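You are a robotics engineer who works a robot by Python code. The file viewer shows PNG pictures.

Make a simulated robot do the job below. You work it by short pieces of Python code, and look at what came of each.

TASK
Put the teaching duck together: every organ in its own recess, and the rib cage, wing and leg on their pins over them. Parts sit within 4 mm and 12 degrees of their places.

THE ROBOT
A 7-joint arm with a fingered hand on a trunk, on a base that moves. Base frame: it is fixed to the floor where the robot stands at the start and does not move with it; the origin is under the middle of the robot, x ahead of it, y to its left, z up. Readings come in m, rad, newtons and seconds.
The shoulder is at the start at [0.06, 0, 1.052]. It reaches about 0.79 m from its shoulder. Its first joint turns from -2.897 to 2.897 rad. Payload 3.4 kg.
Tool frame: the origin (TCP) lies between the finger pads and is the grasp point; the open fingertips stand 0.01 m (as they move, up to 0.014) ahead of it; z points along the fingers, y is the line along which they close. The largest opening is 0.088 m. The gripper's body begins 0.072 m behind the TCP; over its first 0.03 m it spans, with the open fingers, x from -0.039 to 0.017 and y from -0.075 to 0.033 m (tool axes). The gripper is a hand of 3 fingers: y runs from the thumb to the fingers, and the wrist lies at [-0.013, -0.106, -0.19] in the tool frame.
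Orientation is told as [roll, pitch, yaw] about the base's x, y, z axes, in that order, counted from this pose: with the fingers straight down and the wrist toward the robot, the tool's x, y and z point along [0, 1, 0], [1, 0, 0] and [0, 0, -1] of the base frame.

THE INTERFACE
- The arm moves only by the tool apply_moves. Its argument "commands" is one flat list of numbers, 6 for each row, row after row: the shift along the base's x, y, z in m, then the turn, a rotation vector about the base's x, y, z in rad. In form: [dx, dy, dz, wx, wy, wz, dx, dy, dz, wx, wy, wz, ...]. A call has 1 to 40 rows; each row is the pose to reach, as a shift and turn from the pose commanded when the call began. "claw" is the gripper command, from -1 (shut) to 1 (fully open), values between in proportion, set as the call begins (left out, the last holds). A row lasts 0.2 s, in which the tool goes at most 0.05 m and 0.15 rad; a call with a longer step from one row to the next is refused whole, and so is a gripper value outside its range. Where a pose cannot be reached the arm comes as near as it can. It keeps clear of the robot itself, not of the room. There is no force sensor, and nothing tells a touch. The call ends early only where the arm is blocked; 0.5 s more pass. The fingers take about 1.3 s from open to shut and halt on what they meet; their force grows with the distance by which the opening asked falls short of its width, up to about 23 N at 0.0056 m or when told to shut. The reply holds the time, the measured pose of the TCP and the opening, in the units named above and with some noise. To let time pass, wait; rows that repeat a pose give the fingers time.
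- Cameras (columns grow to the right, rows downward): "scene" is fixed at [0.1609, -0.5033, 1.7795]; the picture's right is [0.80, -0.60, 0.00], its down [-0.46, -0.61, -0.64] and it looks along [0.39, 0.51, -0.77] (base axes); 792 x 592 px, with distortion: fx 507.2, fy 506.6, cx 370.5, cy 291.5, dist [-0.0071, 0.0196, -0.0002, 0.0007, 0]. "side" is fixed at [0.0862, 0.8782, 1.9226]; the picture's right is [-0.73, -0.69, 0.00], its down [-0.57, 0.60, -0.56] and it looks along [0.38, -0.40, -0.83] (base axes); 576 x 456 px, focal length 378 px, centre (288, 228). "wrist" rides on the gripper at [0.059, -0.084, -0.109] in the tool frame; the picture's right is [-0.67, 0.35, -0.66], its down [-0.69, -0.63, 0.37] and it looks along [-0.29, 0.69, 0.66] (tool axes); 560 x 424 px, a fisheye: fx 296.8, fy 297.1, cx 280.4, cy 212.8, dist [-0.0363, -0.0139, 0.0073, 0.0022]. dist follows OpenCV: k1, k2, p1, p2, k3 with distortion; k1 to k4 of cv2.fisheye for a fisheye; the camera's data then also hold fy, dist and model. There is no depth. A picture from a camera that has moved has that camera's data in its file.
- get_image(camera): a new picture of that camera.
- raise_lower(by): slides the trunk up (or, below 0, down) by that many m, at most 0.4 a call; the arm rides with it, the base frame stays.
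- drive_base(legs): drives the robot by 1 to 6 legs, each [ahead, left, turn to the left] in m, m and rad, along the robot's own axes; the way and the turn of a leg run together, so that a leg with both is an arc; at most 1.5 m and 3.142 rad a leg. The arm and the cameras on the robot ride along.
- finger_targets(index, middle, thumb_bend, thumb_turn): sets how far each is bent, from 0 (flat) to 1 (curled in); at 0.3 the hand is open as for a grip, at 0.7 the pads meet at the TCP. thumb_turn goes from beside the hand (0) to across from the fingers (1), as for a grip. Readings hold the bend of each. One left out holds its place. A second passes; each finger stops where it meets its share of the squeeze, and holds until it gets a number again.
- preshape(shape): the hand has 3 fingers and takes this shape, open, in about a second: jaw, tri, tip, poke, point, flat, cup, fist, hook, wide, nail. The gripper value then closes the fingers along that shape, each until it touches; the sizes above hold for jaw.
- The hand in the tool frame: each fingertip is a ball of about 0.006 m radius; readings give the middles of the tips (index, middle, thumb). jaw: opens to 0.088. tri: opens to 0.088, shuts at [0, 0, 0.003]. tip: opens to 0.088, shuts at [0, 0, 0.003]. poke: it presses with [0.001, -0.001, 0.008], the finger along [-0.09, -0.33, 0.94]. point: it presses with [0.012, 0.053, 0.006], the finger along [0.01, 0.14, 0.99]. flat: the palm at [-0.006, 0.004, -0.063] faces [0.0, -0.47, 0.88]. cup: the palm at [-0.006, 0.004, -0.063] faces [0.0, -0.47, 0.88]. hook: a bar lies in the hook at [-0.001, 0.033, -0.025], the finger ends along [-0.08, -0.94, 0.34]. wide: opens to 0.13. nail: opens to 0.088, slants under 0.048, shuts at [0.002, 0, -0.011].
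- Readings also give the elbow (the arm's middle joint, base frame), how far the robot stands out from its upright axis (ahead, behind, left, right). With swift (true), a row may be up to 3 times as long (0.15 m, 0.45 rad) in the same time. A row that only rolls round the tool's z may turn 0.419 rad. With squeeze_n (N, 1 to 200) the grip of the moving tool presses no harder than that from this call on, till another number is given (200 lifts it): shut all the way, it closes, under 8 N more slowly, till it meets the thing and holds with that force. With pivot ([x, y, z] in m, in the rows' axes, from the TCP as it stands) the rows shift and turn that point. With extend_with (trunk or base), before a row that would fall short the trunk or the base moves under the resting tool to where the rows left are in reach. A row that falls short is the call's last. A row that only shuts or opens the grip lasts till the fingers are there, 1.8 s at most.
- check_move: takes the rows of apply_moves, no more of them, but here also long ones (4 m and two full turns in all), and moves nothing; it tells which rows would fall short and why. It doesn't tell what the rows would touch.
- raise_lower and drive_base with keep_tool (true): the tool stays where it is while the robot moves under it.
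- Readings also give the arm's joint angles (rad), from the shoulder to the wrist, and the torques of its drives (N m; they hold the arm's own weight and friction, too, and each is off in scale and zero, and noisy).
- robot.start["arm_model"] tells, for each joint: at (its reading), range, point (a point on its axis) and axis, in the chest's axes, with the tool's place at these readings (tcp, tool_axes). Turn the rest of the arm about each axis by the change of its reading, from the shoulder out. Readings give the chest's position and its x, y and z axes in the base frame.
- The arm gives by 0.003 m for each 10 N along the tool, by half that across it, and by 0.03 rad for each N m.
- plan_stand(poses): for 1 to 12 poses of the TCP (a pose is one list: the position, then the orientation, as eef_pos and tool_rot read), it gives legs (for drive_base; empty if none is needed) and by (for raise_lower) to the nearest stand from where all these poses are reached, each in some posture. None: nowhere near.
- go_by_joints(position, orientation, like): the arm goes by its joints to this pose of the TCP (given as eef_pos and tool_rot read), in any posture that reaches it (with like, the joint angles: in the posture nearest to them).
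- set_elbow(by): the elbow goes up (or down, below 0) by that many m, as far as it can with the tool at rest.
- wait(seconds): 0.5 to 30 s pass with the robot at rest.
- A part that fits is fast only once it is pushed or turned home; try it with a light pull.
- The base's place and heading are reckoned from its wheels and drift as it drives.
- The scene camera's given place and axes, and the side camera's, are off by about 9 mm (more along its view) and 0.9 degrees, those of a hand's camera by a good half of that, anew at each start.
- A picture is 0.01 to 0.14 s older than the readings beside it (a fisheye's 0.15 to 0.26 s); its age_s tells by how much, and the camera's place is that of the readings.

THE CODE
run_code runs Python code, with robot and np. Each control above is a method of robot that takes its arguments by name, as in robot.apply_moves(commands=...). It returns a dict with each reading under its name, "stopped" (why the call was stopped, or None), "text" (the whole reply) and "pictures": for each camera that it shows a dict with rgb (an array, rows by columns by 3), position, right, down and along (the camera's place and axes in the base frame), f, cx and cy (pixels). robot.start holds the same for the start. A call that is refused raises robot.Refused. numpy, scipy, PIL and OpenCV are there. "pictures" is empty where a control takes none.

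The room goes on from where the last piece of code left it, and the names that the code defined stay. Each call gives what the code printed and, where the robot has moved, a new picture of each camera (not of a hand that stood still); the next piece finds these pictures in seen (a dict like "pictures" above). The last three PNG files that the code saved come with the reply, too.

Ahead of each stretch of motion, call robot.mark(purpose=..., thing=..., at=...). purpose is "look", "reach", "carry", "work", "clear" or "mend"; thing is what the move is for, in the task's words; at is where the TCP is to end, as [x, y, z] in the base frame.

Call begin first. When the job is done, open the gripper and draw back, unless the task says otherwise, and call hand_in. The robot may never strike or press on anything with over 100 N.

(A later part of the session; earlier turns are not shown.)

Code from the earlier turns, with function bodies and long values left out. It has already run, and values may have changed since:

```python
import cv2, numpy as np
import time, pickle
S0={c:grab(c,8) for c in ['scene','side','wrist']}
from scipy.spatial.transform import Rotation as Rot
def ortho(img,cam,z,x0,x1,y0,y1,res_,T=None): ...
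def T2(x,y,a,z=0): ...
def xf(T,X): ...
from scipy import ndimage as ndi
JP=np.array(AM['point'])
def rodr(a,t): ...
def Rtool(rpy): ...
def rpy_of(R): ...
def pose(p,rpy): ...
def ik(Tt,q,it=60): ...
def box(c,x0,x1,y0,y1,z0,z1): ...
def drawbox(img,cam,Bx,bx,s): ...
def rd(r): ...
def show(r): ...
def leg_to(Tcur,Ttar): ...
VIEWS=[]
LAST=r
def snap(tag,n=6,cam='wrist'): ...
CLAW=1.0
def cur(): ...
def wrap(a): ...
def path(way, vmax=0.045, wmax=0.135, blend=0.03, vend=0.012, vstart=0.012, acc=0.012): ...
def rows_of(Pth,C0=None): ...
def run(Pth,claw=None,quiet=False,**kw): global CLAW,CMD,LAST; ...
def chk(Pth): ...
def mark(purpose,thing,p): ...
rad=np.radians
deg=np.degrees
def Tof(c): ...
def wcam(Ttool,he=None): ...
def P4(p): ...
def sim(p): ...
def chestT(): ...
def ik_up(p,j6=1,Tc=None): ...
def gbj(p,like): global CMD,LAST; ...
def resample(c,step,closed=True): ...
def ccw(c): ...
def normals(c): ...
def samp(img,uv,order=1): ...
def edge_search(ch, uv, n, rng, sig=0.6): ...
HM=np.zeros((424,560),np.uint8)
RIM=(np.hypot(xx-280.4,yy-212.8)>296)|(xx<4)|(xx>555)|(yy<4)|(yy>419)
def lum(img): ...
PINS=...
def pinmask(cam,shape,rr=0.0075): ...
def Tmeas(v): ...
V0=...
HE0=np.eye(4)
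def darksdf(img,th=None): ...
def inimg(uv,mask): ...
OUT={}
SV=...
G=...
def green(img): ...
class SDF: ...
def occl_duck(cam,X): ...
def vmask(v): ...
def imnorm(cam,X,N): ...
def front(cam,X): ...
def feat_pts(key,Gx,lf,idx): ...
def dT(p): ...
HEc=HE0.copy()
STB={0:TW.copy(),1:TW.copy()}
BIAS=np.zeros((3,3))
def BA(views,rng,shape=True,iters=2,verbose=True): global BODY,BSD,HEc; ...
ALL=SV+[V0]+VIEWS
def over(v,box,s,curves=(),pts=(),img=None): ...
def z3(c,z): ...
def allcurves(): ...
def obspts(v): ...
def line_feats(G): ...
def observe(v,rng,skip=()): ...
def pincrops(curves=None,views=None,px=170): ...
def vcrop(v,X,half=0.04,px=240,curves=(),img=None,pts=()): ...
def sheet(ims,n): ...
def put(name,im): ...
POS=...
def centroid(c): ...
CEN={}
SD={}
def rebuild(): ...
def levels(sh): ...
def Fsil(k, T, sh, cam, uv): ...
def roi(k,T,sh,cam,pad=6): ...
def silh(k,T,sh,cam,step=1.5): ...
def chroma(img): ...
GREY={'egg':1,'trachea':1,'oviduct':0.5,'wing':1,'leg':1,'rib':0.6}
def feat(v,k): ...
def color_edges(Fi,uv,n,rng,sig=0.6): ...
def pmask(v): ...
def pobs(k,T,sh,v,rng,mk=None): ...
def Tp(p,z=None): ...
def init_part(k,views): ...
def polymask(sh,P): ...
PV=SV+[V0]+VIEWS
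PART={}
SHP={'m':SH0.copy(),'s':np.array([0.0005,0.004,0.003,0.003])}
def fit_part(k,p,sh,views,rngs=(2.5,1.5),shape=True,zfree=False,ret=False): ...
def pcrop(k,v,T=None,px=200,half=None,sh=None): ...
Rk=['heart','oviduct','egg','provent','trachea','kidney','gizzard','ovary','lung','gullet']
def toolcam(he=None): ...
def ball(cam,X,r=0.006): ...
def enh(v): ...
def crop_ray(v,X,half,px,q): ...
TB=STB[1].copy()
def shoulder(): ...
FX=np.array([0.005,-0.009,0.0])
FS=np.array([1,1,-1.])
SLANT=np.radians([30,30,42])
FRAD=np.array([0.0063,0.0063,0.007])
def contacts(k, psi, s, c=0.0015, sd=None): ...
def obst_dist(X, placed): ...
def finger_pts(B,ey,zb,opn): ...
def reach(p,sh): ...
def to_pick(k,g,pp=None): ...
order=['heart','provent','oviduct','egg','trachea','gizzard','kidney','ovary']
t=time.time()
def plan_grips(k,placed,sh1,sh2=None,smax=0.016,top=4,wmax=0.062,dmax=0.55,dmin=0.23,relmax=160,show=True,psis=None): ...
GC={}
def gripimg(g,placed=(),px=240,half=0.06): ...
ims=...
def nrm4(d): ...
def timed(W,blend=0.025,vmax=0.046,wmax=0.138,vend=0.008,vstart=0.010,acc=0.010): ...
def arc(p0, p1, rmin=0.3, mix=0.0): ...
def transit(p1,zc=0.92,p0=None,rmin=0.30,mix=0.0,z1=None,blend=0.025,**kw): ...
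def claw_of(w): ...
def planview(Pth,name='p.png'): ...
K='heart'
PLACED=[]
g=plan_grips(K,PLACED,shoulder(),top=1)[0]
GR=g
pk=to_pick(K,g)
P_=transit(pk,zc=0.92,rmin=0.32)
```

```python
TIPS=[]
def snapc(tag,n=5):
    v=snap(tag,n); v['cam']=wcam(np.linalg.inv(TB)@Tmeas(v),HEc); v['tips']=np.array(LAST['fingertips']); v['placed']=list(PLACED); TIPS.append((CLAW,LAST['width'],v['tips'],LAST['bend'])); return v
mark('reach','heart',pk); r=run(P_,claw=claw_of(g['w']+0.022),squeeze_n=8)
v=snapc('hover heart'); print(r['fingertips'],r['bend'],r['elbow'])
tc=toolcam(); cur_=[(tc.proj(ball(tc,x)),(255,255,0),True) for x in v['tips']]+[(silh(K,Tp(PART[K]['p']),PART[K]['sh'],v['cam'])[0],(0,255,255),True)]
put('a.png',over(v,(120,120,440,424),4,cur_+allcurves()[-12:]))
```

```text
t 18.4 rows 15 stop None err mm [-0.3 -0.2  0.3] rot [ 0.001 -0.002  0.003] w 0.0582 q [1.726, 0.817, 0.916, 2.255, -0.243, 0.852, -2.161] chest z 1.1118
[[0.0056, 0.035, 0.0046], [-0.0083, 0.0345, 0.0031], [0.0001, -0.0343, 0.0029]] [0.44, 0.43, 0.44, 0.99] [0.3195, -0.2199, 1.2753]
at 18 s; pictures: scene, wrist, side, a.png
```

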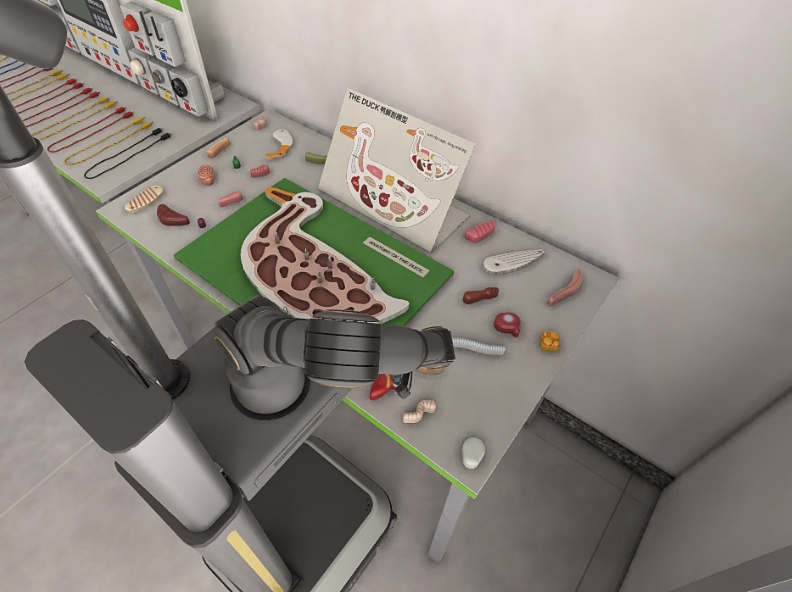

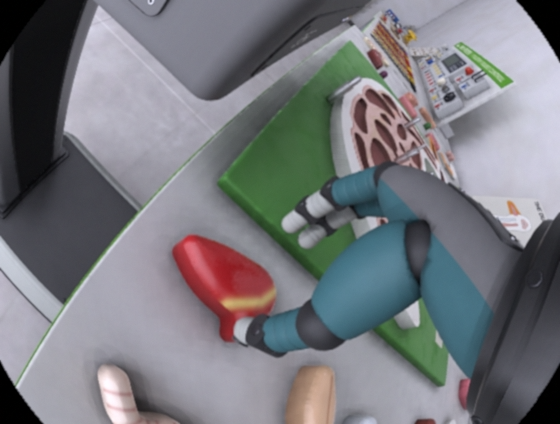

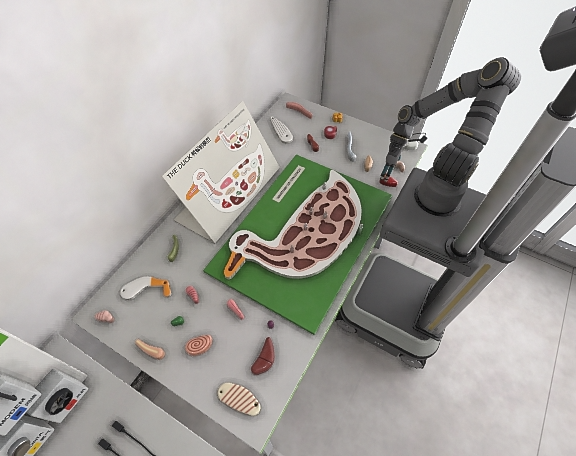

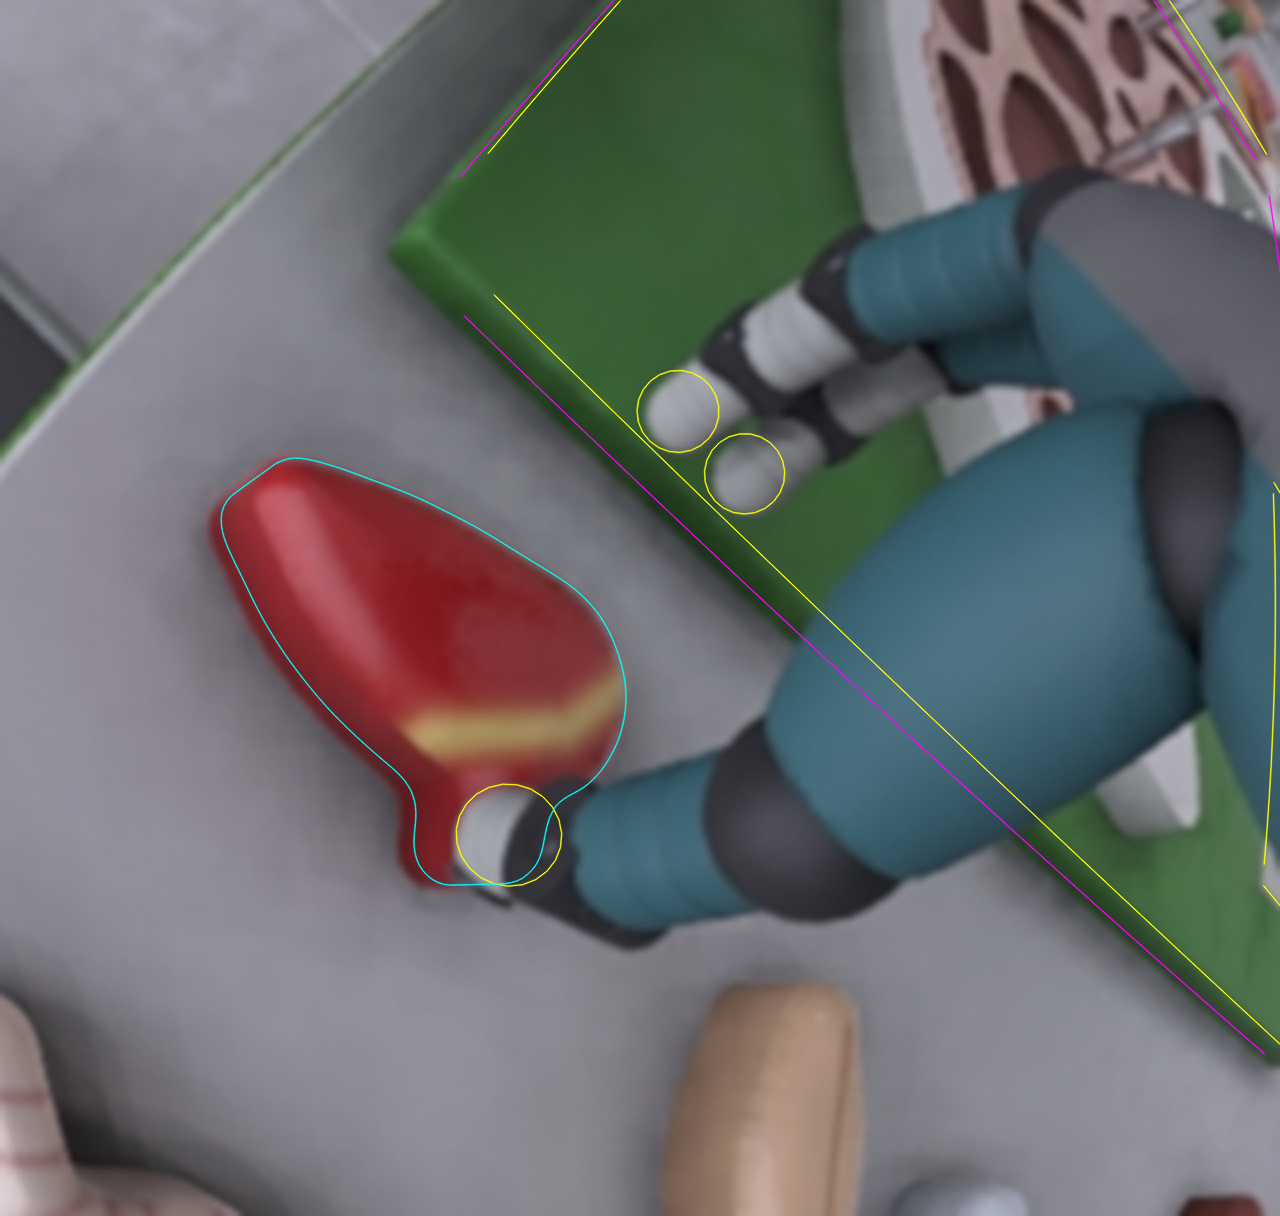

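```python
HM0=np.zeros((424,560),np.uint8)
cv2.fillPoly(HM0,[np.array([(326,180),(385,158),(440,172),(520,240),(545,212),(560,210),(560,424),(465,424),(465,378),(435,335),(420,300),(350,340),(325,352),(303,345),(294,320),(298,303),(309,296),(318,272),(352,236),(326,215)])],1)
def handmask(tips):
    m=HM0.copy(); tc=toolcam(); uv=tc.proj(tips)
    def cap(a,ra,b,rb):
        t=np.linspace(0,2*np.pi,20)[:,None]; c=np.c_[np.cos(t),np.sin(t)]
        cv2.fillConvexPoly(m,cv2.convexHull(np.vstack([a+ra*c,b+rb*c]).round().astype(np.int32)),1)
    cap(uv[0],11.5,np.array([328,192]),17); cap(uv[1],11.5,np.array([345,214]),16)
    ip=uv[2]*0.68+np.array([315,322])*0.32+[2,7]
    cap(uv[2],14.5,ip,21); cap(ip,21,np.array([316,322]),27); cap(uv[2]+[0,11],9,ip,15)
    return m>0
def partmask(k,T,cam,shape=(424,560),grow=0.002):
    m=np.zeros(shape,np.uint8); c=OUT[k]-CEN[k]; c=c+normals(c)*(grow-0.0012)
    if not front(cam,T[:3,3][None])[0]: return m>0
    for z in np.linspace(0,0.023,9): cv2.fillPoly(m,[cam.proj(xf(T,z3(c,z))).round().astype(np.int32)],1)
    return m>0
DEPTH=0.008
def seatT(k): return T2(*CEN[k],0,G['ZD']-DEPTH)
def prep(v,held=None):
    v['hm']=handmask(v['tips']); m=np.zeros((424,560),bool)
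    for j in v['placed']:
        if j in OUT: m|=partmask(j,seatT(j),v['cam'])
    for j in POS:
        if j not in v['placed'] and (held is None or j!=held[0]): m|=partmask(j,Tp(PART[j]['p']),v['cam'])
    if held is not None: m|=partmask(held[0],held[1],v['cam'],grow=0.003)
    v['occ']=m; v['skip']=[j for j in v['placed'] if j in OUT]
def vmask(v):
    sh=v['img'].shape[:2]; m=pinmask(v['cam'],sh)
    if v.get('kind',0)==0: m=m|v.get('hm',HM>0)|RIM
    if 'occ' in v: m=m|v['occ']
    return ndi.binary_dilation(m,iterations=2)
prep(v); v['front']=False
ALL.append(v)
for rng in (3,2,1.5): BA(ALL,rng,shape=False,verbose=rng<2)
print(v['pr'].round(1)); TB=STB[1].copy()
for zf in (False,True):
    x,e,n=fit_part(K,PART[K]['p'],PART[K]['sh'],PV+[v],(4,2,1.5),zfree=zf); print(x[:2].round(4),round(deg(x[2]),1),round(e,2),n,(x[3:]*1000).round(1))
    x,e,n=fit_part(K,PART[K]['p'],PART[K]['sh'],[v],(4,2,1.5),zfree=zf); print(' only',x[:2].round(4),round(deg(x[2]),1),round(e,2),n,(x[3:]*1000).round(1))
im=v['rgb'].copy(); im[v['hm']]//=2
put('a.png',over(v,(120,60,460,400),3,[(silh(K,Tp(x,G['ZT']+x[7]),x[3:7],v['cam'])[0],(0,255,255),True)]+allcurves(),img=im))
```

```text
[('scene', 2636, 0.057), ('side', 2657, 0.074), ('start', 1149, 0.054), ('R1 high', 865, 0.055), ('lookA', 868, 0.032), ('lookC', 1037, 0.036), ('lookB', 2125, 0.041), ('hover heart', 1243, 0.124)]
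{'ZD': np.float64(0.8325), 'ZB': np.float64(0.8139), 'ZT': np.float64(0.8028), 'bx0': np.float64(0.027), 'bx1': np.float64(0.4429), 'by0': np.float64(-0.3068), 'by1': np.float64(0.3068), 'lx0': np.float64(0.3747), 'lx1': np.float64(0.4044), 'ly0': np.float64(-0.258), 'ly1': np.float64(-0.0594), 'ZL': np.float64(0.8149)}
HE t [ 0.0605 -0.0823 -0.1085] rot(tool) [ 0.0108 -0.0043 -0.0076] bias [[-0.3, 0.27, -0.16], [-0.09, 0.08, -0.14], [-0.16, 0.1, -0.09]]
sd HE t [0.0005 0.0006 0.001 ] rot [0.0012 0.001  0.0012]
stand 0 [ 0.0007 -0.0037] 0.0012549057895106322
stand 1 [ 0.0052 -0.0041] -0.003966899463056757
[ 0.5  1.  -0.4 -0.4 -0.1 -0.9]
[ 0.0689 -0.3668] -42.4 0.22 403 [ 1.9 17.6  7.   6.7 -0. ]
 only [ 0.0689 -0.3668] -42.5 0.17 178 [ 1.8 17.3  5.7  6.6 -0. ]
[ 0.0689 -0.3668] -42.5 0.22 403 [ 1.9 17.5  6.1  6.5 -0.1]
 only [ 0.0703 -0.3651] -42.3 0.1 177 [ 1.  16.   6.5  7.5 -2.6]
at 18 s; pictures: a.png
```

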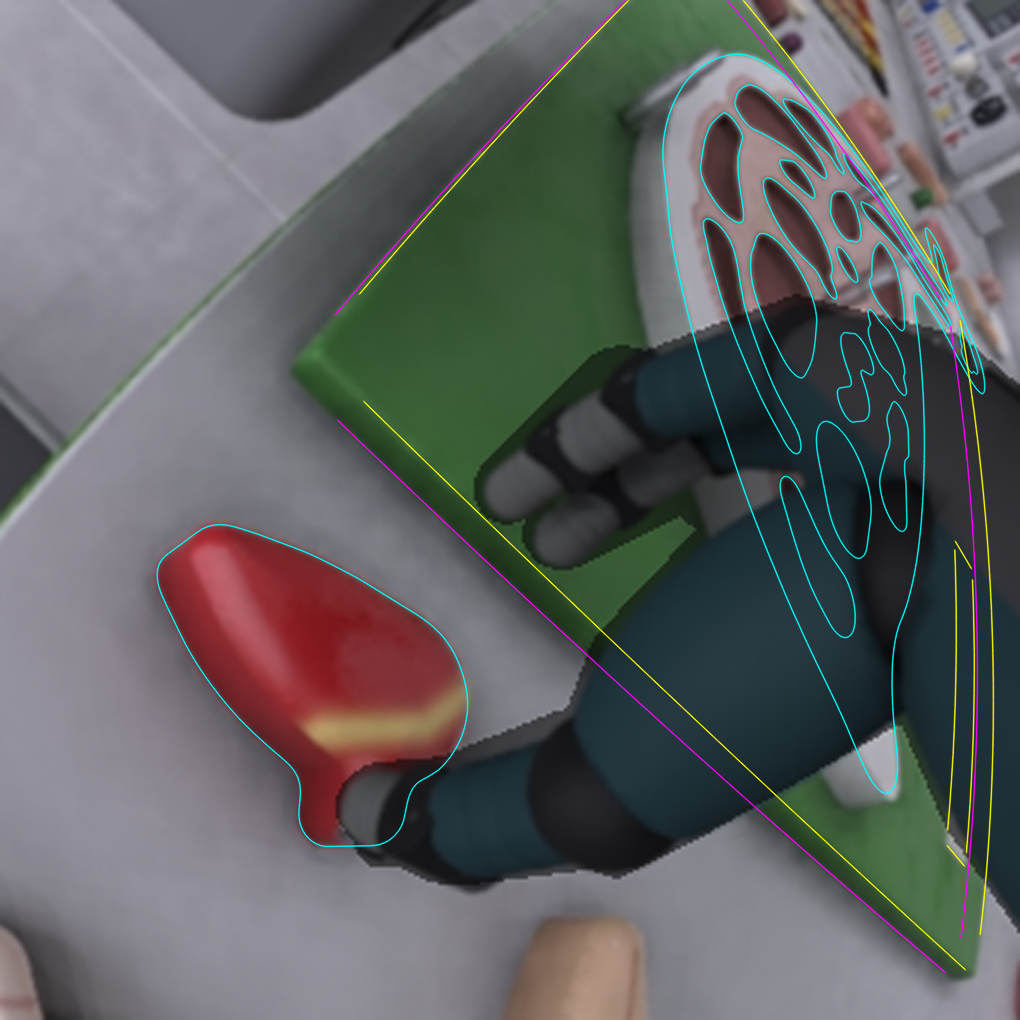

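```python
def setgamma(v,gm):
    if 'raw' not in v: v['raw']=v['img']
    m=0.55; v['img']=((v['raw']/255/m)**gm*m*255/gm**0.7).astype(np.float32)
    for k in list(v):
        if k in('L','Gr') or (k[0]=='F' and k[1].isdigit()): del v[k]
_imnorm=imnorm
def imnorm(cam,X,N):
    uv,n,sc=_imnorm(cam,X,N); return uv,n,sc
_observe=observe
def observe(v,rng,skip=()):
    O=_observe(v,rng,skip); out=[]; lf=line_feats(G)
    for key,idx,uv,nn,w in O:
        X=feat_pts(key,G,lf,idx); d=X-v['cam'].C; ok=-d[:,2]/np.linalg.norm(d,axis=1)>0.33   # no grazing views
        if key not in OUT and key!='BODY' and key[0]!='l': w=0.3
        if ok.sum(): out.append((key,idx[ok],uv[ok],nn[ok],w))
    return out
for gm in (1.6,2.2):
    for u in ALL: setgamma(u,gm)
    for rng in (2,1.5,1.5): BA(ALL,rng,verbose=False)
    BA(ALL,1.5); rebuild()
    SHP['m']=np.array([0.0012,0.016,0.007,0.007]); SHP['s']=np.array([0.001,0.003,0.003,0.003])
    for zf in (False,True):
        x,e,n=fit_part(K,PART[K]['p'],PART[K]['sh'],PV+[v],(4,2,1.5),zfree=zf); print(x[:2].round(4),round(deg(x[2]),1),round(e,2),n,(x[3:]*1000).round(1))
        x,e,n=fit_part(K,PART[K]['p'],PART[K]['sh'],[v],(4,2,1.5),zfree=zf); print(' only',x[:2].round(4),round(deg(x[2]),1),round(e,2),n,(x[3:]*1000).round(1))
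```

```text
[('scene', 2657, 0.058), ('side', 2671, 0.074), ('start', 1157, 0.052), ('R1 high', 869, 0.054), ('lookA', 867, 0.032), ('lookC', 1042, 0.035), ('lookB', 2139, 0.042), ('hover heart', 183, 0.075)]
{'ZD': np.float64(0.8314), 'ZB': np.float64(0.8141), 'ZT': np.float64(0.8013), 'bx0': np.float64(0.027), 'bx1': np.float64(0.4426), 'by0': np.float64(-0.3072), 'by1': np.float64(0.3072), 'lx0': np.float64(0.3753), 'lx1': np.float64(0.405), 'ly0': np.float64(-0.2586), 'ly1': np.float64(-0.0597), 'ZL': np.float64(0.8138)}
HE t [ 0.0601 -0.082  -0.1082] rot(tool) [ 0.011  -0.0032 -0.0073] bias [[-0.16, 0.18, -0.04], [-0.06, 0.05, -0.12], [-0.15, 0.09, 0.1]]
sd HE t [0.0006 0.0007 0.0011] rot [0.0014 0.0011 0.0013]
stand 0 [ 0.0021 -0.0026] 0.00035701008595588466
stand 1 [ 0.0056 -0.0034] -0.005215995791361089
[ 0.069  -0.3676] -42.5 0.29 384 [ 2.2 19.   2.   4.   0. ]
 only [ 0.0694 -0.3674] -42.4 0.17 179 [ 1.9 19.9  9.6  3.7 -0. ]
[ 0.069  -0.3677] -42.6 0.38 385 [ 2.1 17.3  2.   4.6  0.4]
 only [ 0.0712 -0.365 ] -42.2 0.09 178 [ 0.7 16.7  5.3  6.  -3.5]
[('scene', 2660, 0.06), ('side', 2670, 0.079), ('start', 1157, 0.064), ('R1 high', 864, 0.053), ('lookA', 865, 0.035), ('lookC', 1045, 0.037), ('lookB', 2143, 0.043), ('hover heart', 174, 0.075)]
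{'ZD': np.float64(0.8327), 'ZB': np.float64(0.8142), 'ZT': np.float64(0.8131), 'bx0': np.float64(0.027), 'bx1': np.float64(0.4434), 'by0': np.float64(-0.3077), 'by1': np.float64(0.3077), 'lx0': np.float64(0.3757), 'lx1': np.float64(0.4052), 'ly0': np.float64(-0.2584), 'ly1': np.float64(-0.0596), 'ZL': np.float64(0.8148)}
HE t [ 0.061  -0.0828 -0.1092] rot(tool) [ 0.0107 -0.0034 -0.0078] bias [[-0.04, 0.09, 0.48], [-0.02, 0.03, 0.39], [-0.14, 0.08, 0.37]]
sd HE t [0.0006 0.0007 0.0011] rot [0.0014 0.0011 0.0013]
stand 0 [ 0.0005 -0.0022] 0.0011151838528417996
stand 1 [ 0.0044 -0.0029] -0.004414898223177638
[ 0.07   -0.3672] -41.8 0.34 302 [1.3 5.8 8.1 6.  0. ]
 only [ 0.0673 -0.3672] -40.0 0.33 47 [ 3.7 15.4  6.4  5.6 -0. ]
[ 0.0688 -0.3679] -42.0 0.48 289 [0.7 1.3 8.1 3.9 6.9]
 only [ 0.0677 -0.3664] -39.4 0.33 47 [ 3.5 16.4  6.9  6.6 -1.4]
at 18 s; pictures: none, as the robot has not moved
```

```python
def lin(v):
    if 'raw' in v: v['img']=v.pop('raw'); [v.pop(k) for k in list(v) if k in('L','Gr') or (k[0]=='F' and k[1].isdigit())]
    if 'lin' not in v: v['lin']=((v['img']/255/0.55)**2.2*0.55*255/2.2**0.7).astype(np.float32)
    if 'L' not in v: v['L']=lum(v['lin']); v['Gr']=-green(v['img'])/(v['img'].mean(-1)+30)*130
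    return v['lin']
def refine_lin(v,uv,n,rng=1.25,sig=0.6):
    ts=np.arange(-3.5,3.51,0.25); tg=np.c_[-n[:,1],n[:,0]]; I=lin(v)
    prof=sum(samp(I,uv[:,None]+ts[None,:,None]*n[:,None]+a*tg[:,None]) for a in(-0.7,0,0.7))/3
    u=prof[:,(ts>1.4)&(ts<2.6)].mean(1)-prof[:,(ts<-1.4)&(ts>-2.6)].mean(1); u/=np.linalg.norm(u,axis=1,keepdims=True)+1e-9
    g=ndi.gaussian_filter1d((prof*u[:,None]).sum(-1),sig*4,axis=1,order=1,mode='nearest')*4
    gm=g.copy(); gm[:,np.abs(ts)>rng]=-1e9; k=gm.argmax(1); i=np.arange(len(k)); a,b,c=g[i,k-1],g[i,k],g[i,k+1]; ok=(b>=a)&(b>=c)
    return ts[k]+0.25*np.clip(0.5*(a-c)/np.minimum(a-2*b+c,-1e-9),-1,1),np.where(ok,b,0)
def observe(v,rng,skip=()):
    lin(v); O=_observe(v,rng,skip); out=[]; lf=line_feats(G)
    for key,idx,uv,nn,w in O:
        X=feat_pts(key,G,lf,idx); d=X-v['cam'].C; ok=-d[:,2]/np.linalg.norm(d,axis=1)>0.33
        if key not in OUT and key!='BODY' and key[0]!='l':
            w=0.3; t,g=refine_lin(v,uv,nn); uv=uv+nn*t[:,None]; ok&=g>2
        if ok.sum(): out.append((key,idx[ok],uv[ok],nn[ok],w))
    return out
def feat(v,k):
    wl=GREY.get(k,0.0); key='F%.1f'%wl
    if key not in v:
        L_=lum(v['img'])[...,None]; v[key]=np.concatenate([chroma(v['img'])/(L_+40)*160,wl*L_],-1)
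    return v[key]
def pobs(k,T,sh,v,rng,mk=None):
    cam=v['cam']; X=T[:3,3][None]+[0,0,0.01]; lin(v)
    if not front(cam,X)[0]: return None
    mk=pmask(v) if mk is None else mk
    b,XX=roi(k,T,sh,cam)
    if inimg(cam.proj(XX),mk).mean()<0.15: return None
    c,n,gn=silh(k,T,sh,cam); ok=inimg(c,mk)
    if ok.sum()<6: return None
    c,n,gn=c[ok],n[ok],gn[ok]; t,g=color_edges(feat(v,k),c,n,rng); c=c+n*t[:,None]; t2,g2=refine_lin(v,c,n); c=c+n*t2[:,None]; kk=(g>2.0)&(g2>1.5)
    if kk.sum()<6: return None
    return c[kk],gn[kk],np.clip(g2[kk]/6,0.3,1)
for u in ALL: lin(u)
G['ZT']=G['ZB']-0.0115; BIAS[:,2]=0
for rng in (3,2,1.5,1.5): BA(ALL,rng,verbose=False)
BA(ALL,1.5); rebuild(); print(v['pr'].round(1))
sh0=np.array([0.0012,0.016,0.007,0.007])
for zf in (False,True):
    x,e,n=fit_part(K,[0.069,-0.367,rad(-42.3)],sh0,PV+[v],(4,2,1.5),zfree=zf); print(x[:2].round(4),round(deg(x[2]),1),round(e,2),n,(x[3:]*1000).round(1))
    x,e,n=fit_part(K,[0.069,-0.367,rad(-42.3)],sh0,[v],(4,2,1.5),zfree=zf); print(' only',x[:2].round(4),round(deg(x[2]),1),round(e,2),n,(x[3:]*1000).round(1))
T=Tp(x,G['ZT']+x[7]); o=pobs(K,T,x[3:7],v,2)
put('a.png',over(v,(160,170,330,350),6,[(silh(K,T,x[3:7],v['cam'])[0],(0,255,255),True)]+allcurves(),[(o[0],(255,255,0))]+obspts(v)))
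```

```text
[('scene', 2660, 0.057), ('side', 2660, 0.074), ('start', 1129, 0.056), ('R1 high', 830, 0.055), ('lookA', 869, 0.035), ('lookC', 1047, 0.037), ('lookB', 2142, 0.041), ('hover heart', 179, 0.072)]
{'ZD': np.float64(0.8331), 'ZB': np.float64(0.8126), 'ZT': np.float64(0.8018), 'bx0': np.float64(0.027), 'bx1': np.float64(0.4455), 'by0': np.float64(-0.309), 'by1': np.float64(0.309), 'lx0': np.float64(0.3758), 'lx1': np.float64(0.4054), 'ly0': np.float64(-0.259), 'ly1': np.float64(-0.0601), 'ZL': np.float64(0.8152)}
HE t [ 0.0613 -0.0832 -0.1097] rot(tool) [ 0.0105 -0.003  -0.0082] bias [[-0.04, 0.1, 0.21], [-0.02, 0.03, 0.11], [-0.14, 0.09, 0.16]]
sd HE t [0.0006 0.0007 0.0011] rot [0.0014 0.0011 0.0013]
stand 0 [-0.     -0.0008] 0.0011856551920588667
stand 1 [ 0.0038 -0.0018] -0.004619252246500936
[ 0.6 -0.2 -0.  -0.  -0.2 -0.3]
[ 0.0706 -0.3685] -42.3 0.26 332 [ 0.4 13.3  8.9 10.3 -0. ]
 only [ 0.0703 -0.3694] -42.5 0.14 160 [ 1.3 18.3  5.3  4.5 -0. ]
[ 0.0713 -0.3681] -42.2 0.24 351 [ 0.7 16.8  7.6  6.9 -2. ]
 only [ 0.0712 -0.3684] -42.3 0.11 161 [ 0.7 17.2  8.9  6.5 -1.6]
at 18 s; pictures: a.png
```

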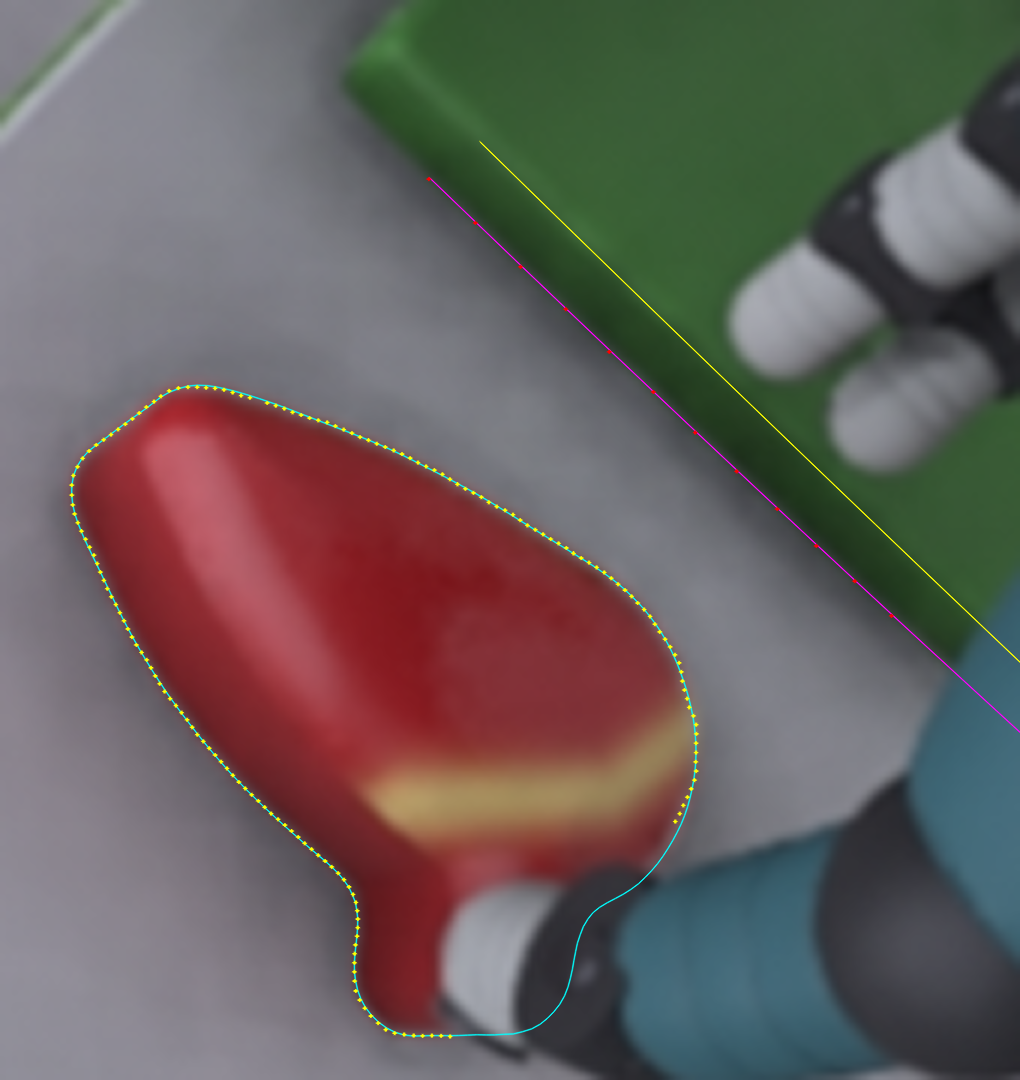

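```python
from scipy.special import ndtr
TS=np.arange(-4,4.01,0.5)
def step_basis(t0,sg):
    x=(TS-t0)/sg; Ph=ndtr(x); ph=np.exp(-x*x/2)/np.sqrt(2*np.pi); ro=sg*(x*Ph+ph); ri=(TS-t0)-ro
    return np.c_[1-Ph,Ph,ri,ro]
SBC={}
def step_fit(v,uv,n,sg=None,rng=1.5,lam=0.5,full=False):
    sg=sg or SIG[v.get('kind',0)]; I=lin(v); tg=np.c_[-n[:,1],n[:,0]]
    prof=sum(samp(I,uv[:,None]+TS[None,:,None]*n[:,None]+a*tg[:,None]) for a in(-1,0,1))/3
    t0s=np.arange(-rng,rng+.01,0.125); key=(sg,rng,lam)
    if key not in SBC:
        Ms=[];Cs=[]
        for t0 in t0s:
            B=step_basis(t0,sg); Cf=np.linalg.solve(B.T@B+np.diag([0,0,lam,lam])**2,B.T); Ms.append(np.eye(len(TS))-B@Cf); Cs.append(Cf)
        SBC[key]=(np.array(Ms),np.array(Cs))
    Ms,Cs=SBC[key]; E=np.einsum('nic,kij,njc->nk',prof,Ms,prof,optimize=True); k=E.argmin(1); ok=(k>0)&(k<len(t0s)-1); k=np.clip(k,1,len(t0s)-2); i=np.arange(len(k))
    a,b,c=E[i,k-1],E[i,k],E[i,k+1]; t=t0s[k]+0.125*np.clip(0.5*(a-c)/np.maximum(a-2*b+c,1e-9),-1,1)
    co=np.einsum('nij,njc->nic',Cs[k],prof); con=np.linalg.norm(co[:,1]-co[:,0],axis=1)
    if full: return t,con,b,ok
    return t,np.where(ok,con*0.35,0)
SIG={0:1.1,1:0.7,2:0.6}
for u in [SV[0],SV[1],VIEWS[1],VIEWS[3]]:
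    O=[o for o in observe(u,1.5) if o[0] in('liver','gut','egg','gizzard','kidney','lung')]; uv=np.vstack([o[2] for o in O]); n=np.vstack([o[3] for o in O])
    print(u['tag'],[(sg,round(float(np.median(step_fit(u,uv,n,sg,full=True)[2]))),round(float(np.median(step_fit(u,uv,n,sg,full=True)[0])),2)) for sg in (0.5,0.6,0.7,0.8,0.9,1.0,1.1,1.2,1.4)])
c,n,gn=silh(K,T,x[3:7],v['cam']); ok=inimg(c,pmask(v)); c,n=c[ok],n[ok]
for sg in (0.9,1.1,1.3):
    t,con,e,ok=step_fit(v,c,n,sg,full=True); print(sg,np.median(e)); print(np.c_[c,t,con][::12].round(1).T)
for j in (20,40,60,100,130):
    print(c[j].round(),samp(v['lin'],c[j]+np.arange(-5,5.1,1)[:,None]*n[j]).T.round(1))
```

```text
scene [(0.5, 294, -0.04), (0.6, 403, -0.05), (0.7, 713, -0.05), (0.8, 1139, -0.06), (0.9, 1618, -0.07), (1.0, 2079, -0.07), (1.1, 2555, -0.08), (1.2, 3017, -0.08), (1.4, 3857, -0.08)]
side [(0.5, 2156, -0.04), (0.6, 2951, -0.04), (0.7, 3784, -0.04), (0.8, 4712, -0.04), (0.9, 5400, -0.04), (1.0, 6094, -0.04), (1.1, 6761, -0.03), (1.2, 7508, -0.03), (1.4, 8838, -0.01)]
lookA [(0.5, 610, -0.0), (0.6, 337, -0.01), (0.7, 151, -0.01), (0.8, 51, -0.01), (0.9, 21, -0.02), (1.0, 43, -0.02), (1.1, 108, -0.02), (1.2, 202, -0.02), (1.4, 452, -0.03)]
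lookB [(0.5, 428, -0.01), (0.6, 233, -0.01), (0.7, 108, -0.01), (0.8, 40, -0.01), (0.9, 16, -0.02), (1.0, 30, -0.02), (1.1, 73, -0.02), (1.2, 137, -0.02), (1.4, 303, -0.03)]
0.9 33.22373972449611
[[190.8 175.6 174.3 182.3 192.5 204.7 217.6 219.1 234.5 275.2 268.7 255.1 239.8 223.7 206.9]
 [233.8 243.7 260.8 276.9 291.9 305.1 317.3 334.6 342.1 290.3 273.5 261.7 252.3 244.  237.4]
 [ -0.2  -0.   -0.5  -0.1  -0.1  -0.2  -0.3   0.1   0.2   0.5  -0.2  -0.1  -0.2  -0.1  -0.3]
 [ 49.   47.4  33.7  30.6  34.4  27.7  18.7  44.5  21.7  38.2  59.4  58.6  54.2  52.9  50.4]]
1.1 25.54759153158011
[[190.8 175.6 174.3 182.3 192.5 204.7 217.6 219.1 234.5 275.2 268.7 255.1 239.8 223.7 206.9]
 [233.8 243.7 260.8 276.9 291.9 305.1 317.3 334.6 342.1 290.3 273.5 261.7 252.3 244.  237.4]
 [ -0.3  -0.   -0.5  -0.1  -0.1  -0.2  -0.3   0.2   0.2   0.5  -0.2  -0.   -0.2  -0.1  -0.3]
 [ 58.1  56.1  39.8  36.3  40.4  32.6  22.   52.4  25.6  45.   69.9  69.2  63.8  62.4  59.7]]
1.3 29.412360513246767
[[190.8 175.6 174.3 182.3 192.5 204.7 217.6 219.1 234.5 275.2 268.7 255.1 239.8 223.7 206.9]
 [233.8 243.7 260.8 276.9 291.9 305.1 317.3 334.6 342.1 290.3 273.5 261.7 252.3 244.  237.4]
 [ -0.3  -0.   -0.4  -0.   -0.1  -0.2  -0.3   0.2   0.2   0.6  -0.2  -0.   -0.2  -0.1  -0.3]
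 [ 69.1  66.5  47.   43.5  47.7  38.7  26.   63.   30.4  53.   82.8  82.   75.3  73.8  70.7]]
[172. 255.] [[59.7 54.8 50.3 45.3 42.8 43.  42.5 41.3 43.4 49.3 55.7]
 [ 4.6  4.2  4.1  4.9  9.5 19.5 30.4 35.9 39.7 45.  50.5]
 [ 6.   5.6  5.4  6.6 11.9 23.5 36.  42.4 47.1 53.3 59.7]]
[185. 282.] [[58.8 55.1 49.5 41.6 39.3 40.7 40.7 38.4 37.4 39.9 42.8]
 [ 4.   3.8  3.5  3.5  7.7 17.4 27.4 32.  33.  35.6 38.1]
 [ 5.5  5.1  4.7  4.8  9.8 21.  32.4 37.8 39.3 42.1 44.9]]
[205. 305.] [[44.2 40.6 36.5 31.  28.9 29.8 30.9 30.2 31.3 33.6 36.6]
 [ 4.   3.8  3.6  3.9  7.3 14.4 22.3 25.7 27.9 30.  32.5]
 [ 5.4  5.   4.7  5.   9.1 17.5 26.8 30.7 33.3 35.7 38.3]]
[275. 302.] [[67.4 63.1 59.6 56.8 54.7 49.1 41.6 38.8 40.2 42.5 44.9]
 [25.5 20.3 18.  19.2 24.2 29.3 32.4 35.8 39.7 42.3 44.7]
 [15.6 14.4 14.9 18.2 25.2 32.  36.3 40.8 45.3 48.1 50.5]]
[258. 263.] [[59.  56.9 51.7 45.6 46.1 52.1 56.1 56.3 55.7 56.  56.3]
 [ 6.2  6.3  6.   7.1 14.4 30.1 45.4 53.7 56.6 57.4 58. ]
 [ 7.5  7.2  6.3  6.7 13.9 31.2 49.5 60.  63.8 65.  65.7]]
at 18 s; pictures: none, as the robot has not moved
```

```python
SIG={0:0.97,1:0.5,2:0.5}
def refine_lin(v,uv,n,rng=1.5,sig=None): return step_fit(v,uv,n,rng=rng)
G['ZT']=G['ZB']-0.011; BIAS[:,2]=0
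for rng in (2,1.5,1.5): BA(ALL,rng,verbose=False)
BA(ALL,1.5); rebuild(); print(v['pr'].round(1))
SHP['m']=np.array([0.001,0.016,0.007,0.007]); SHP['s']=np.array([0.001,0.003,0.003,0.003])
for k in POS:
    vs=[SV[0],V0]+VIEWS if k in Rk else SV+VIEWS
    x,e,n=fit_part(k,PART[k]['p'],SHP['m'],vs,(3,2,1.5),zfree=True); print(k,x[:2].round(4),round(deg(x[2]),1),round(e,2),n,(x[3:]*1000).round(1),'H',round((x[4]+x[6])*1000,1),'top',round(G['ZT']+x[4]+x[6]+x[7],4))
    PART[k].update(p=x[:3])
```

```text
[('scene', 2640, 0.056), ('side', 2662, 0.076), ('start', 1156, 0.062), ('R1 high', 852, 0.054), ('lookA', 871, 0.034), ('lookC', 1047, 0.037), ('lookB', 2144, 0.042), ('hover heart', 181, 0.057)]
{'ZD': np.float64(0.8325), 'ZB': np.float64(0.8124), 'ZT': np.float64(0.8017), 'bx0': np.float64(0.027), 'bx1': np.float64(0.4454), 'by0': np.float64(-0.3087), 'by1': np.float64(0.3087), 'lx0': np.float64(0.3759), 'lx1': np.float64(0.4055), 'ly0': np.float64(-0.2592), 'ly1': np.float64(-0.0602), 'ZL': np.float64(0.8147)}
HE t [ 0.061  -0.0828 -0.1092] rot(tool) [ 0.0106 -0.0029 -0.0079] bias [[-0.04, 0.09, 0.14], [-0.02, 0.02, 0.11], [-0.14, 0.08, 0.13]]
sd HE t [0.0006 0.0007 0.0011] rot [0.0014 0.0011 0.0013]
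stand 0 [ 0.0006 -0.0011] 0.001438661169838463
stand 1 [ 0.0042 -0.002 ] -0.004707425102326941
[ 0.6 -0.1 -0.4 -0.4 -0.2 -0.5]
heart [ 0.0706 -0.3683] -42.5 0.25 337 [ 1.3 16.8  4.6  6.6 -1.5] H 23.4 top 0.8236
oviduct [ 0.0709 -0.4679] -102.3 0.24 285 [ 1.3 19.1  9.2  2.  -0.7] H 21.1 top 0.8222
egg [ 0.0636 -0.6003] -82.6 0.15 154 [ 1.7 19.9  7.9  4.4 -2.2] H 24.4 top 0.8238
provent [ 0.1706 -0.4122] -148.0 0.34 245 [ 1.9 17.6  7.2  8.6 -1.1] H 26.3 top 0.8269
trachea [ 0.2716 -0.4586] -66.2 0.3 390 [ 1.2 14.3  2.   5.4 -0.4] H 19.7 top 0.8209
kidney [ 0.418  -0.4015] -120.6 0.14 199 [ 1.3 16.9  6.3  7.5 -1.4] H 24.4 top 0.8247
gizzard [ 0.3855 -0.498 ] -77.3 0.18 203 [ 1.5 15.7  7.9  9.7 -1.8] H 25.5 top 0.8254
ovary [ 0.401 -0.599] -63.8 0.36 162 [ 1.5 14.6  9.4 11.2 -2.2] H 25.8 top 0.8253
lung [ 0.6141 -0.2851] -102.3 0.27 230 [ 1.7 19.8  7.6  3.9 -2.2] H 23.7 top 0.8232
gullet [ 0.5767 -0.5622] 158.7 0.36 217 [ 1.2 15.6 11.4 12.2 -2.1] H 27.8 top 0.8274
brain [0.6073 0.5875] -60.4 0.32 100 [ 2.6 17.1  3.6  8.7 -1.3] H 25.8 top 0.8262
caecum [0.582  0.2916] -14.8 0.16 201 [ 1.4 14.1  5.9 12.8 -1.3] H 26.9 top 0.8273
duodenum [0.4182 0.593 ] -89.4 0.27 171 [ 1.1 18.1 10.   8.3 -1.2] H 26.4 top 0.8268
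gall [0.4049 0.4844] -172.5 0.12 90 [ 1.4 16.6  8.4  9.7 -0.9] H 26.3 top 0.8271
cloaca [0.4222 0.3911] 1.5 0.18 177 [ 1.4 17.5 14.2  9.9 -1.2] H 27.4 top 0.8279
gut [0.3051 0.5103] -39.4 0.3 149 [ 2.  16.8  4.7  8.4 -2.2] H 25.2 top 0.8247
tongue [0.2778 0.3621] 65.1 0.21 246 [ 1.7 17.2  8.1  9.9 -1.4] H 27.1 top 0.8274
spleen [0.1559 0.3491] 45.6 0.12 78 [ 1.3 17.5  6.   8.3 -1.5] H 25.8 top 0.8261
liver [0.1178 0.4428] 51.1 0.2 147 [ 1.6 15.8  9.3 11.2 -1.7] H 27.0 top 0.827
at 18 s; pictures: none, as the robot has not moved
```

```python
def ZTab(): return G['ZD']-0.032
def Tp(p,z=None): return T2(p[0],p[1],p[2],ZTab() if z is None else z)
SHP['m']=np.array([0.00145,0.017,0.008,0.0085]); SHP['s']=np.array([0.0002,0.0012,0.0012,0.0012])
def fit_part(k,p,sh,views,rngs=(2.5,1.5),shape=True,zfree=False):
    x=np.r_[p[:3],sh,0]; ms={id(v):pmask(v) for v in views}; z0=ZTab()
    for rng in rngs:
        Ob=[(v,pobs(k,Tp(x,z0+x[7]),x[3:7],v,rng,ms[id(v)])) for v in views]; Ob=[(v,o) for v,o in Ob if o is not None]
        def rs(y):
            T=Tp(y,z0+y[7]); r=[Fsil(k,T,y[3:7],v['cam'],o[0])/o[1]*o[2]/0.5 for v,o in Ob]
            return np.concatenate(r+[(y[3:7]-(SHP['m'] if shape else sh))/(SHP['s'] if shape else 1e-5),[y[7]/(0.003 if zfree else 1e-5)]])
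        sc=np.array([1e-3,1e-3,3e-2,1e-3,1e-3,1e-3,1e-3,1e-3])
        for it in range(4):
            r=rs(x); Jm=np.array([(rs(x+np.eye(8)[j]*sc[j]*0.1)-rs(x-np.eye(8)[j]*sc[j]*0.1))/(sc[j]*0.2) for j in range(8)]).T; w=1/np.sqrt(1+(r/1.0)**2); w[-5:]=1
            x=x-np.linalg.lstsq(Jm*w[:,None]*sc,r*w,rcond=None)[0]*sc; x[5:7]=np.maximum(x[5:7],0.003)
    r=rs(x)[:-5]*0.5
    return x,float(np.mean(np.minimum(np.abs(r),1))),len(r)
for k in POS:
    vs=[SV[0],V0]+VIEWS if k in Rk else SV+VIEWS
    x,e,n=fit_part(k,PART[k]['p'],SHP['m'],vs,(2.5,1.5)); PART[k].update(p=x[:3],sh=x[3:7])
    print(k,x[:2].round(4),round(deg(x[2]),1),round(e,2),n,(x[3:7]*1000).round(1))
TB=STB[1].copy(); DEPTH=0.009; GC.clear()
def tool_of(v): return Tof(v['cam'])@np.linalg.inv(HEc)
def p4_of(T): return np.r_[T[:3,3],rpy_of(T[:3,:3])[2]]
def corr(v,target):
    # command that brings the tool, as seen in view v, to target
    d=np.array(target)-p4_of(tool_of(v)); d[3]=wrap(d[3]); return cur()+d
def descend(p1,first=0.5):
    p0=cur(); p1=np.array(p1); p1[3]=p0[3]+wrap(p1[3]-p0[3]); L=abs(p1[2]-p0[2]); n=max(2,int(np.ceil(L/0.008))); u=np.arange(1,n+1)/n
    s=1-(1-u)**1.4; l=np.minimum(1,u/first); Pth=p0+(p1-p0)*l[:,None]; Pth[:,2]=p0[2]+(p1[2]-p0[2])*s; return Pth
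GH=0.0165; TZ=0.0037
g=dict(contacts(K,GR['psi'],GR['s']),psi=GR['psi'],s=GR['s'],k=K); GR=g
pk=to_pick(K,g); pk[2]=ZTab()+GH+TZ; tg=corr(v,pk); print(pk,cur(),tg)
mark('reach','heart',tg); r=run(descend(tg)); r=run([cur()],claw=-1,squeeze_n=8); print(r['fingertips'],r['bend'])
v2=snapc('grip heart'); v2['hm']=handmask(v2['tips'])
im=v2['rgb'].copy(); im[v2['hm']]=im[v2['hm']]*0.7
put('a.png',over(v2,(170,160,400,380),5,[(silh(K,Tp(PART[K]['p']),PART[K]['sh'],v2['cam'])[0],(0,255,255),True)]+[(toolcam().proj(ball(toolcam(),x)),(255,255,0),True) for x in v2['tips']],img=im))
```

```text
heart [ 0.0705 -0.3685] -42.5 0.26 332 [ 1.3 17.   7.6  7.9]
oviduct [ 0.071 -0.468] -102.3 0.25 290 [ 1.2 17.9  8.2  7.9]
egg [ 0.0635 -0.6003] -82.6 0.17 154 [ 1.5 17.3  8.1  8. ]
provent [ 0.1707 -0.4122] -148.1 0.35 245 [ 1.8 17.4  8.   9. ]
trachea [ 0.2716 -0.4589] -66.2 0.32 394 [ 1.6 16.3  8.4  7.3]
kidney [ 0.4179 -0.4015] -120.6 0.14 201 [ 1.3 16.8  7.9  8.2]
gizzard [ 0.3852 -0.498 ] -77.0 0.19 207 [ 1.5 16.1  8.2  8.8]
ovary [ 0.4004 -0.5985] -64.4 0.38 165 [ 1.5 15.5  8.2  9.1]
lung [ 0.6131 -0.285 ] -102.4 0.3 229 [ 1.4 16.7  8.1  7.7]
gullet [ 0.5763 -0.5621] 158.7 0.38 218 [ 1.4 16.7  8.4  8.8]
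brain [0.6072 0.5882] -59.7 0.36 108 [ 1.6 17.   7.4  8.9]
caecum [0.5819 0.2914] -14.6 0.17 198 [ 1.4 18.   8.3  9.6]
duodenum [0.4183 0.5929] -89.3 0.3 172 [ 1.2 16.4  7.6  9.3]
gall [0.405  0.4846] -172.7 0.12 90 [ 1.4 17.1  7.9  8.9]
cloaca [0.4222 0.3911] 1.5 0.19 178 [ 1.4 16.5  8.5  9.3]
gut [0.3049 0.5097] -39.1 0.31 155 [ 1.6 16.7  7.8  8.7]
tongue [0.2778 0.362 ] 65.1 0.23 247 [ 1.6 16.9  8.1  9.9]
spleen [0.1559 0.3491] 51.8 0.14 82 [ 1.3 17.7  7.6  8.4]
liver [0.1176 0.4425] 51.1 0.22 152 [ 1.5 16.2  8.3  9.7]
[ 0.0736 -0.3664  0.8207  1.5269] [ 0.0728 -0.366   0.8523  1.5378] [ 0.0728 -0.3663  0.82    1.5257]
t 19.8 rows 5 stop None err mm [-0.5  0.4  1.7] rot [ 0.001 -0.003  0.006] w 0.0582 q [1.658, 0.911, 0.819, 2.218, -0.3, 0.78, -2.157] chest z 1.1118
t 21.4 rows 1 stop None err mm [-0.6  0.1  1.7] rot [ 0.001 -0.003  0.006] w 0.0326 q [1.658, 0.909, 0.819, 2.218, -0.3, 0.78, -2.157] chest z 1.1117
[[0.0044, 0.0195, 0.0028], [-0.0089, 0.0227, 0.0037], [0.0, -0.0251, 0.0033]] [0.57, 0.56, 0.55, 1.0]
at 21 s; pictures: scene, wrist, side, a.png
```

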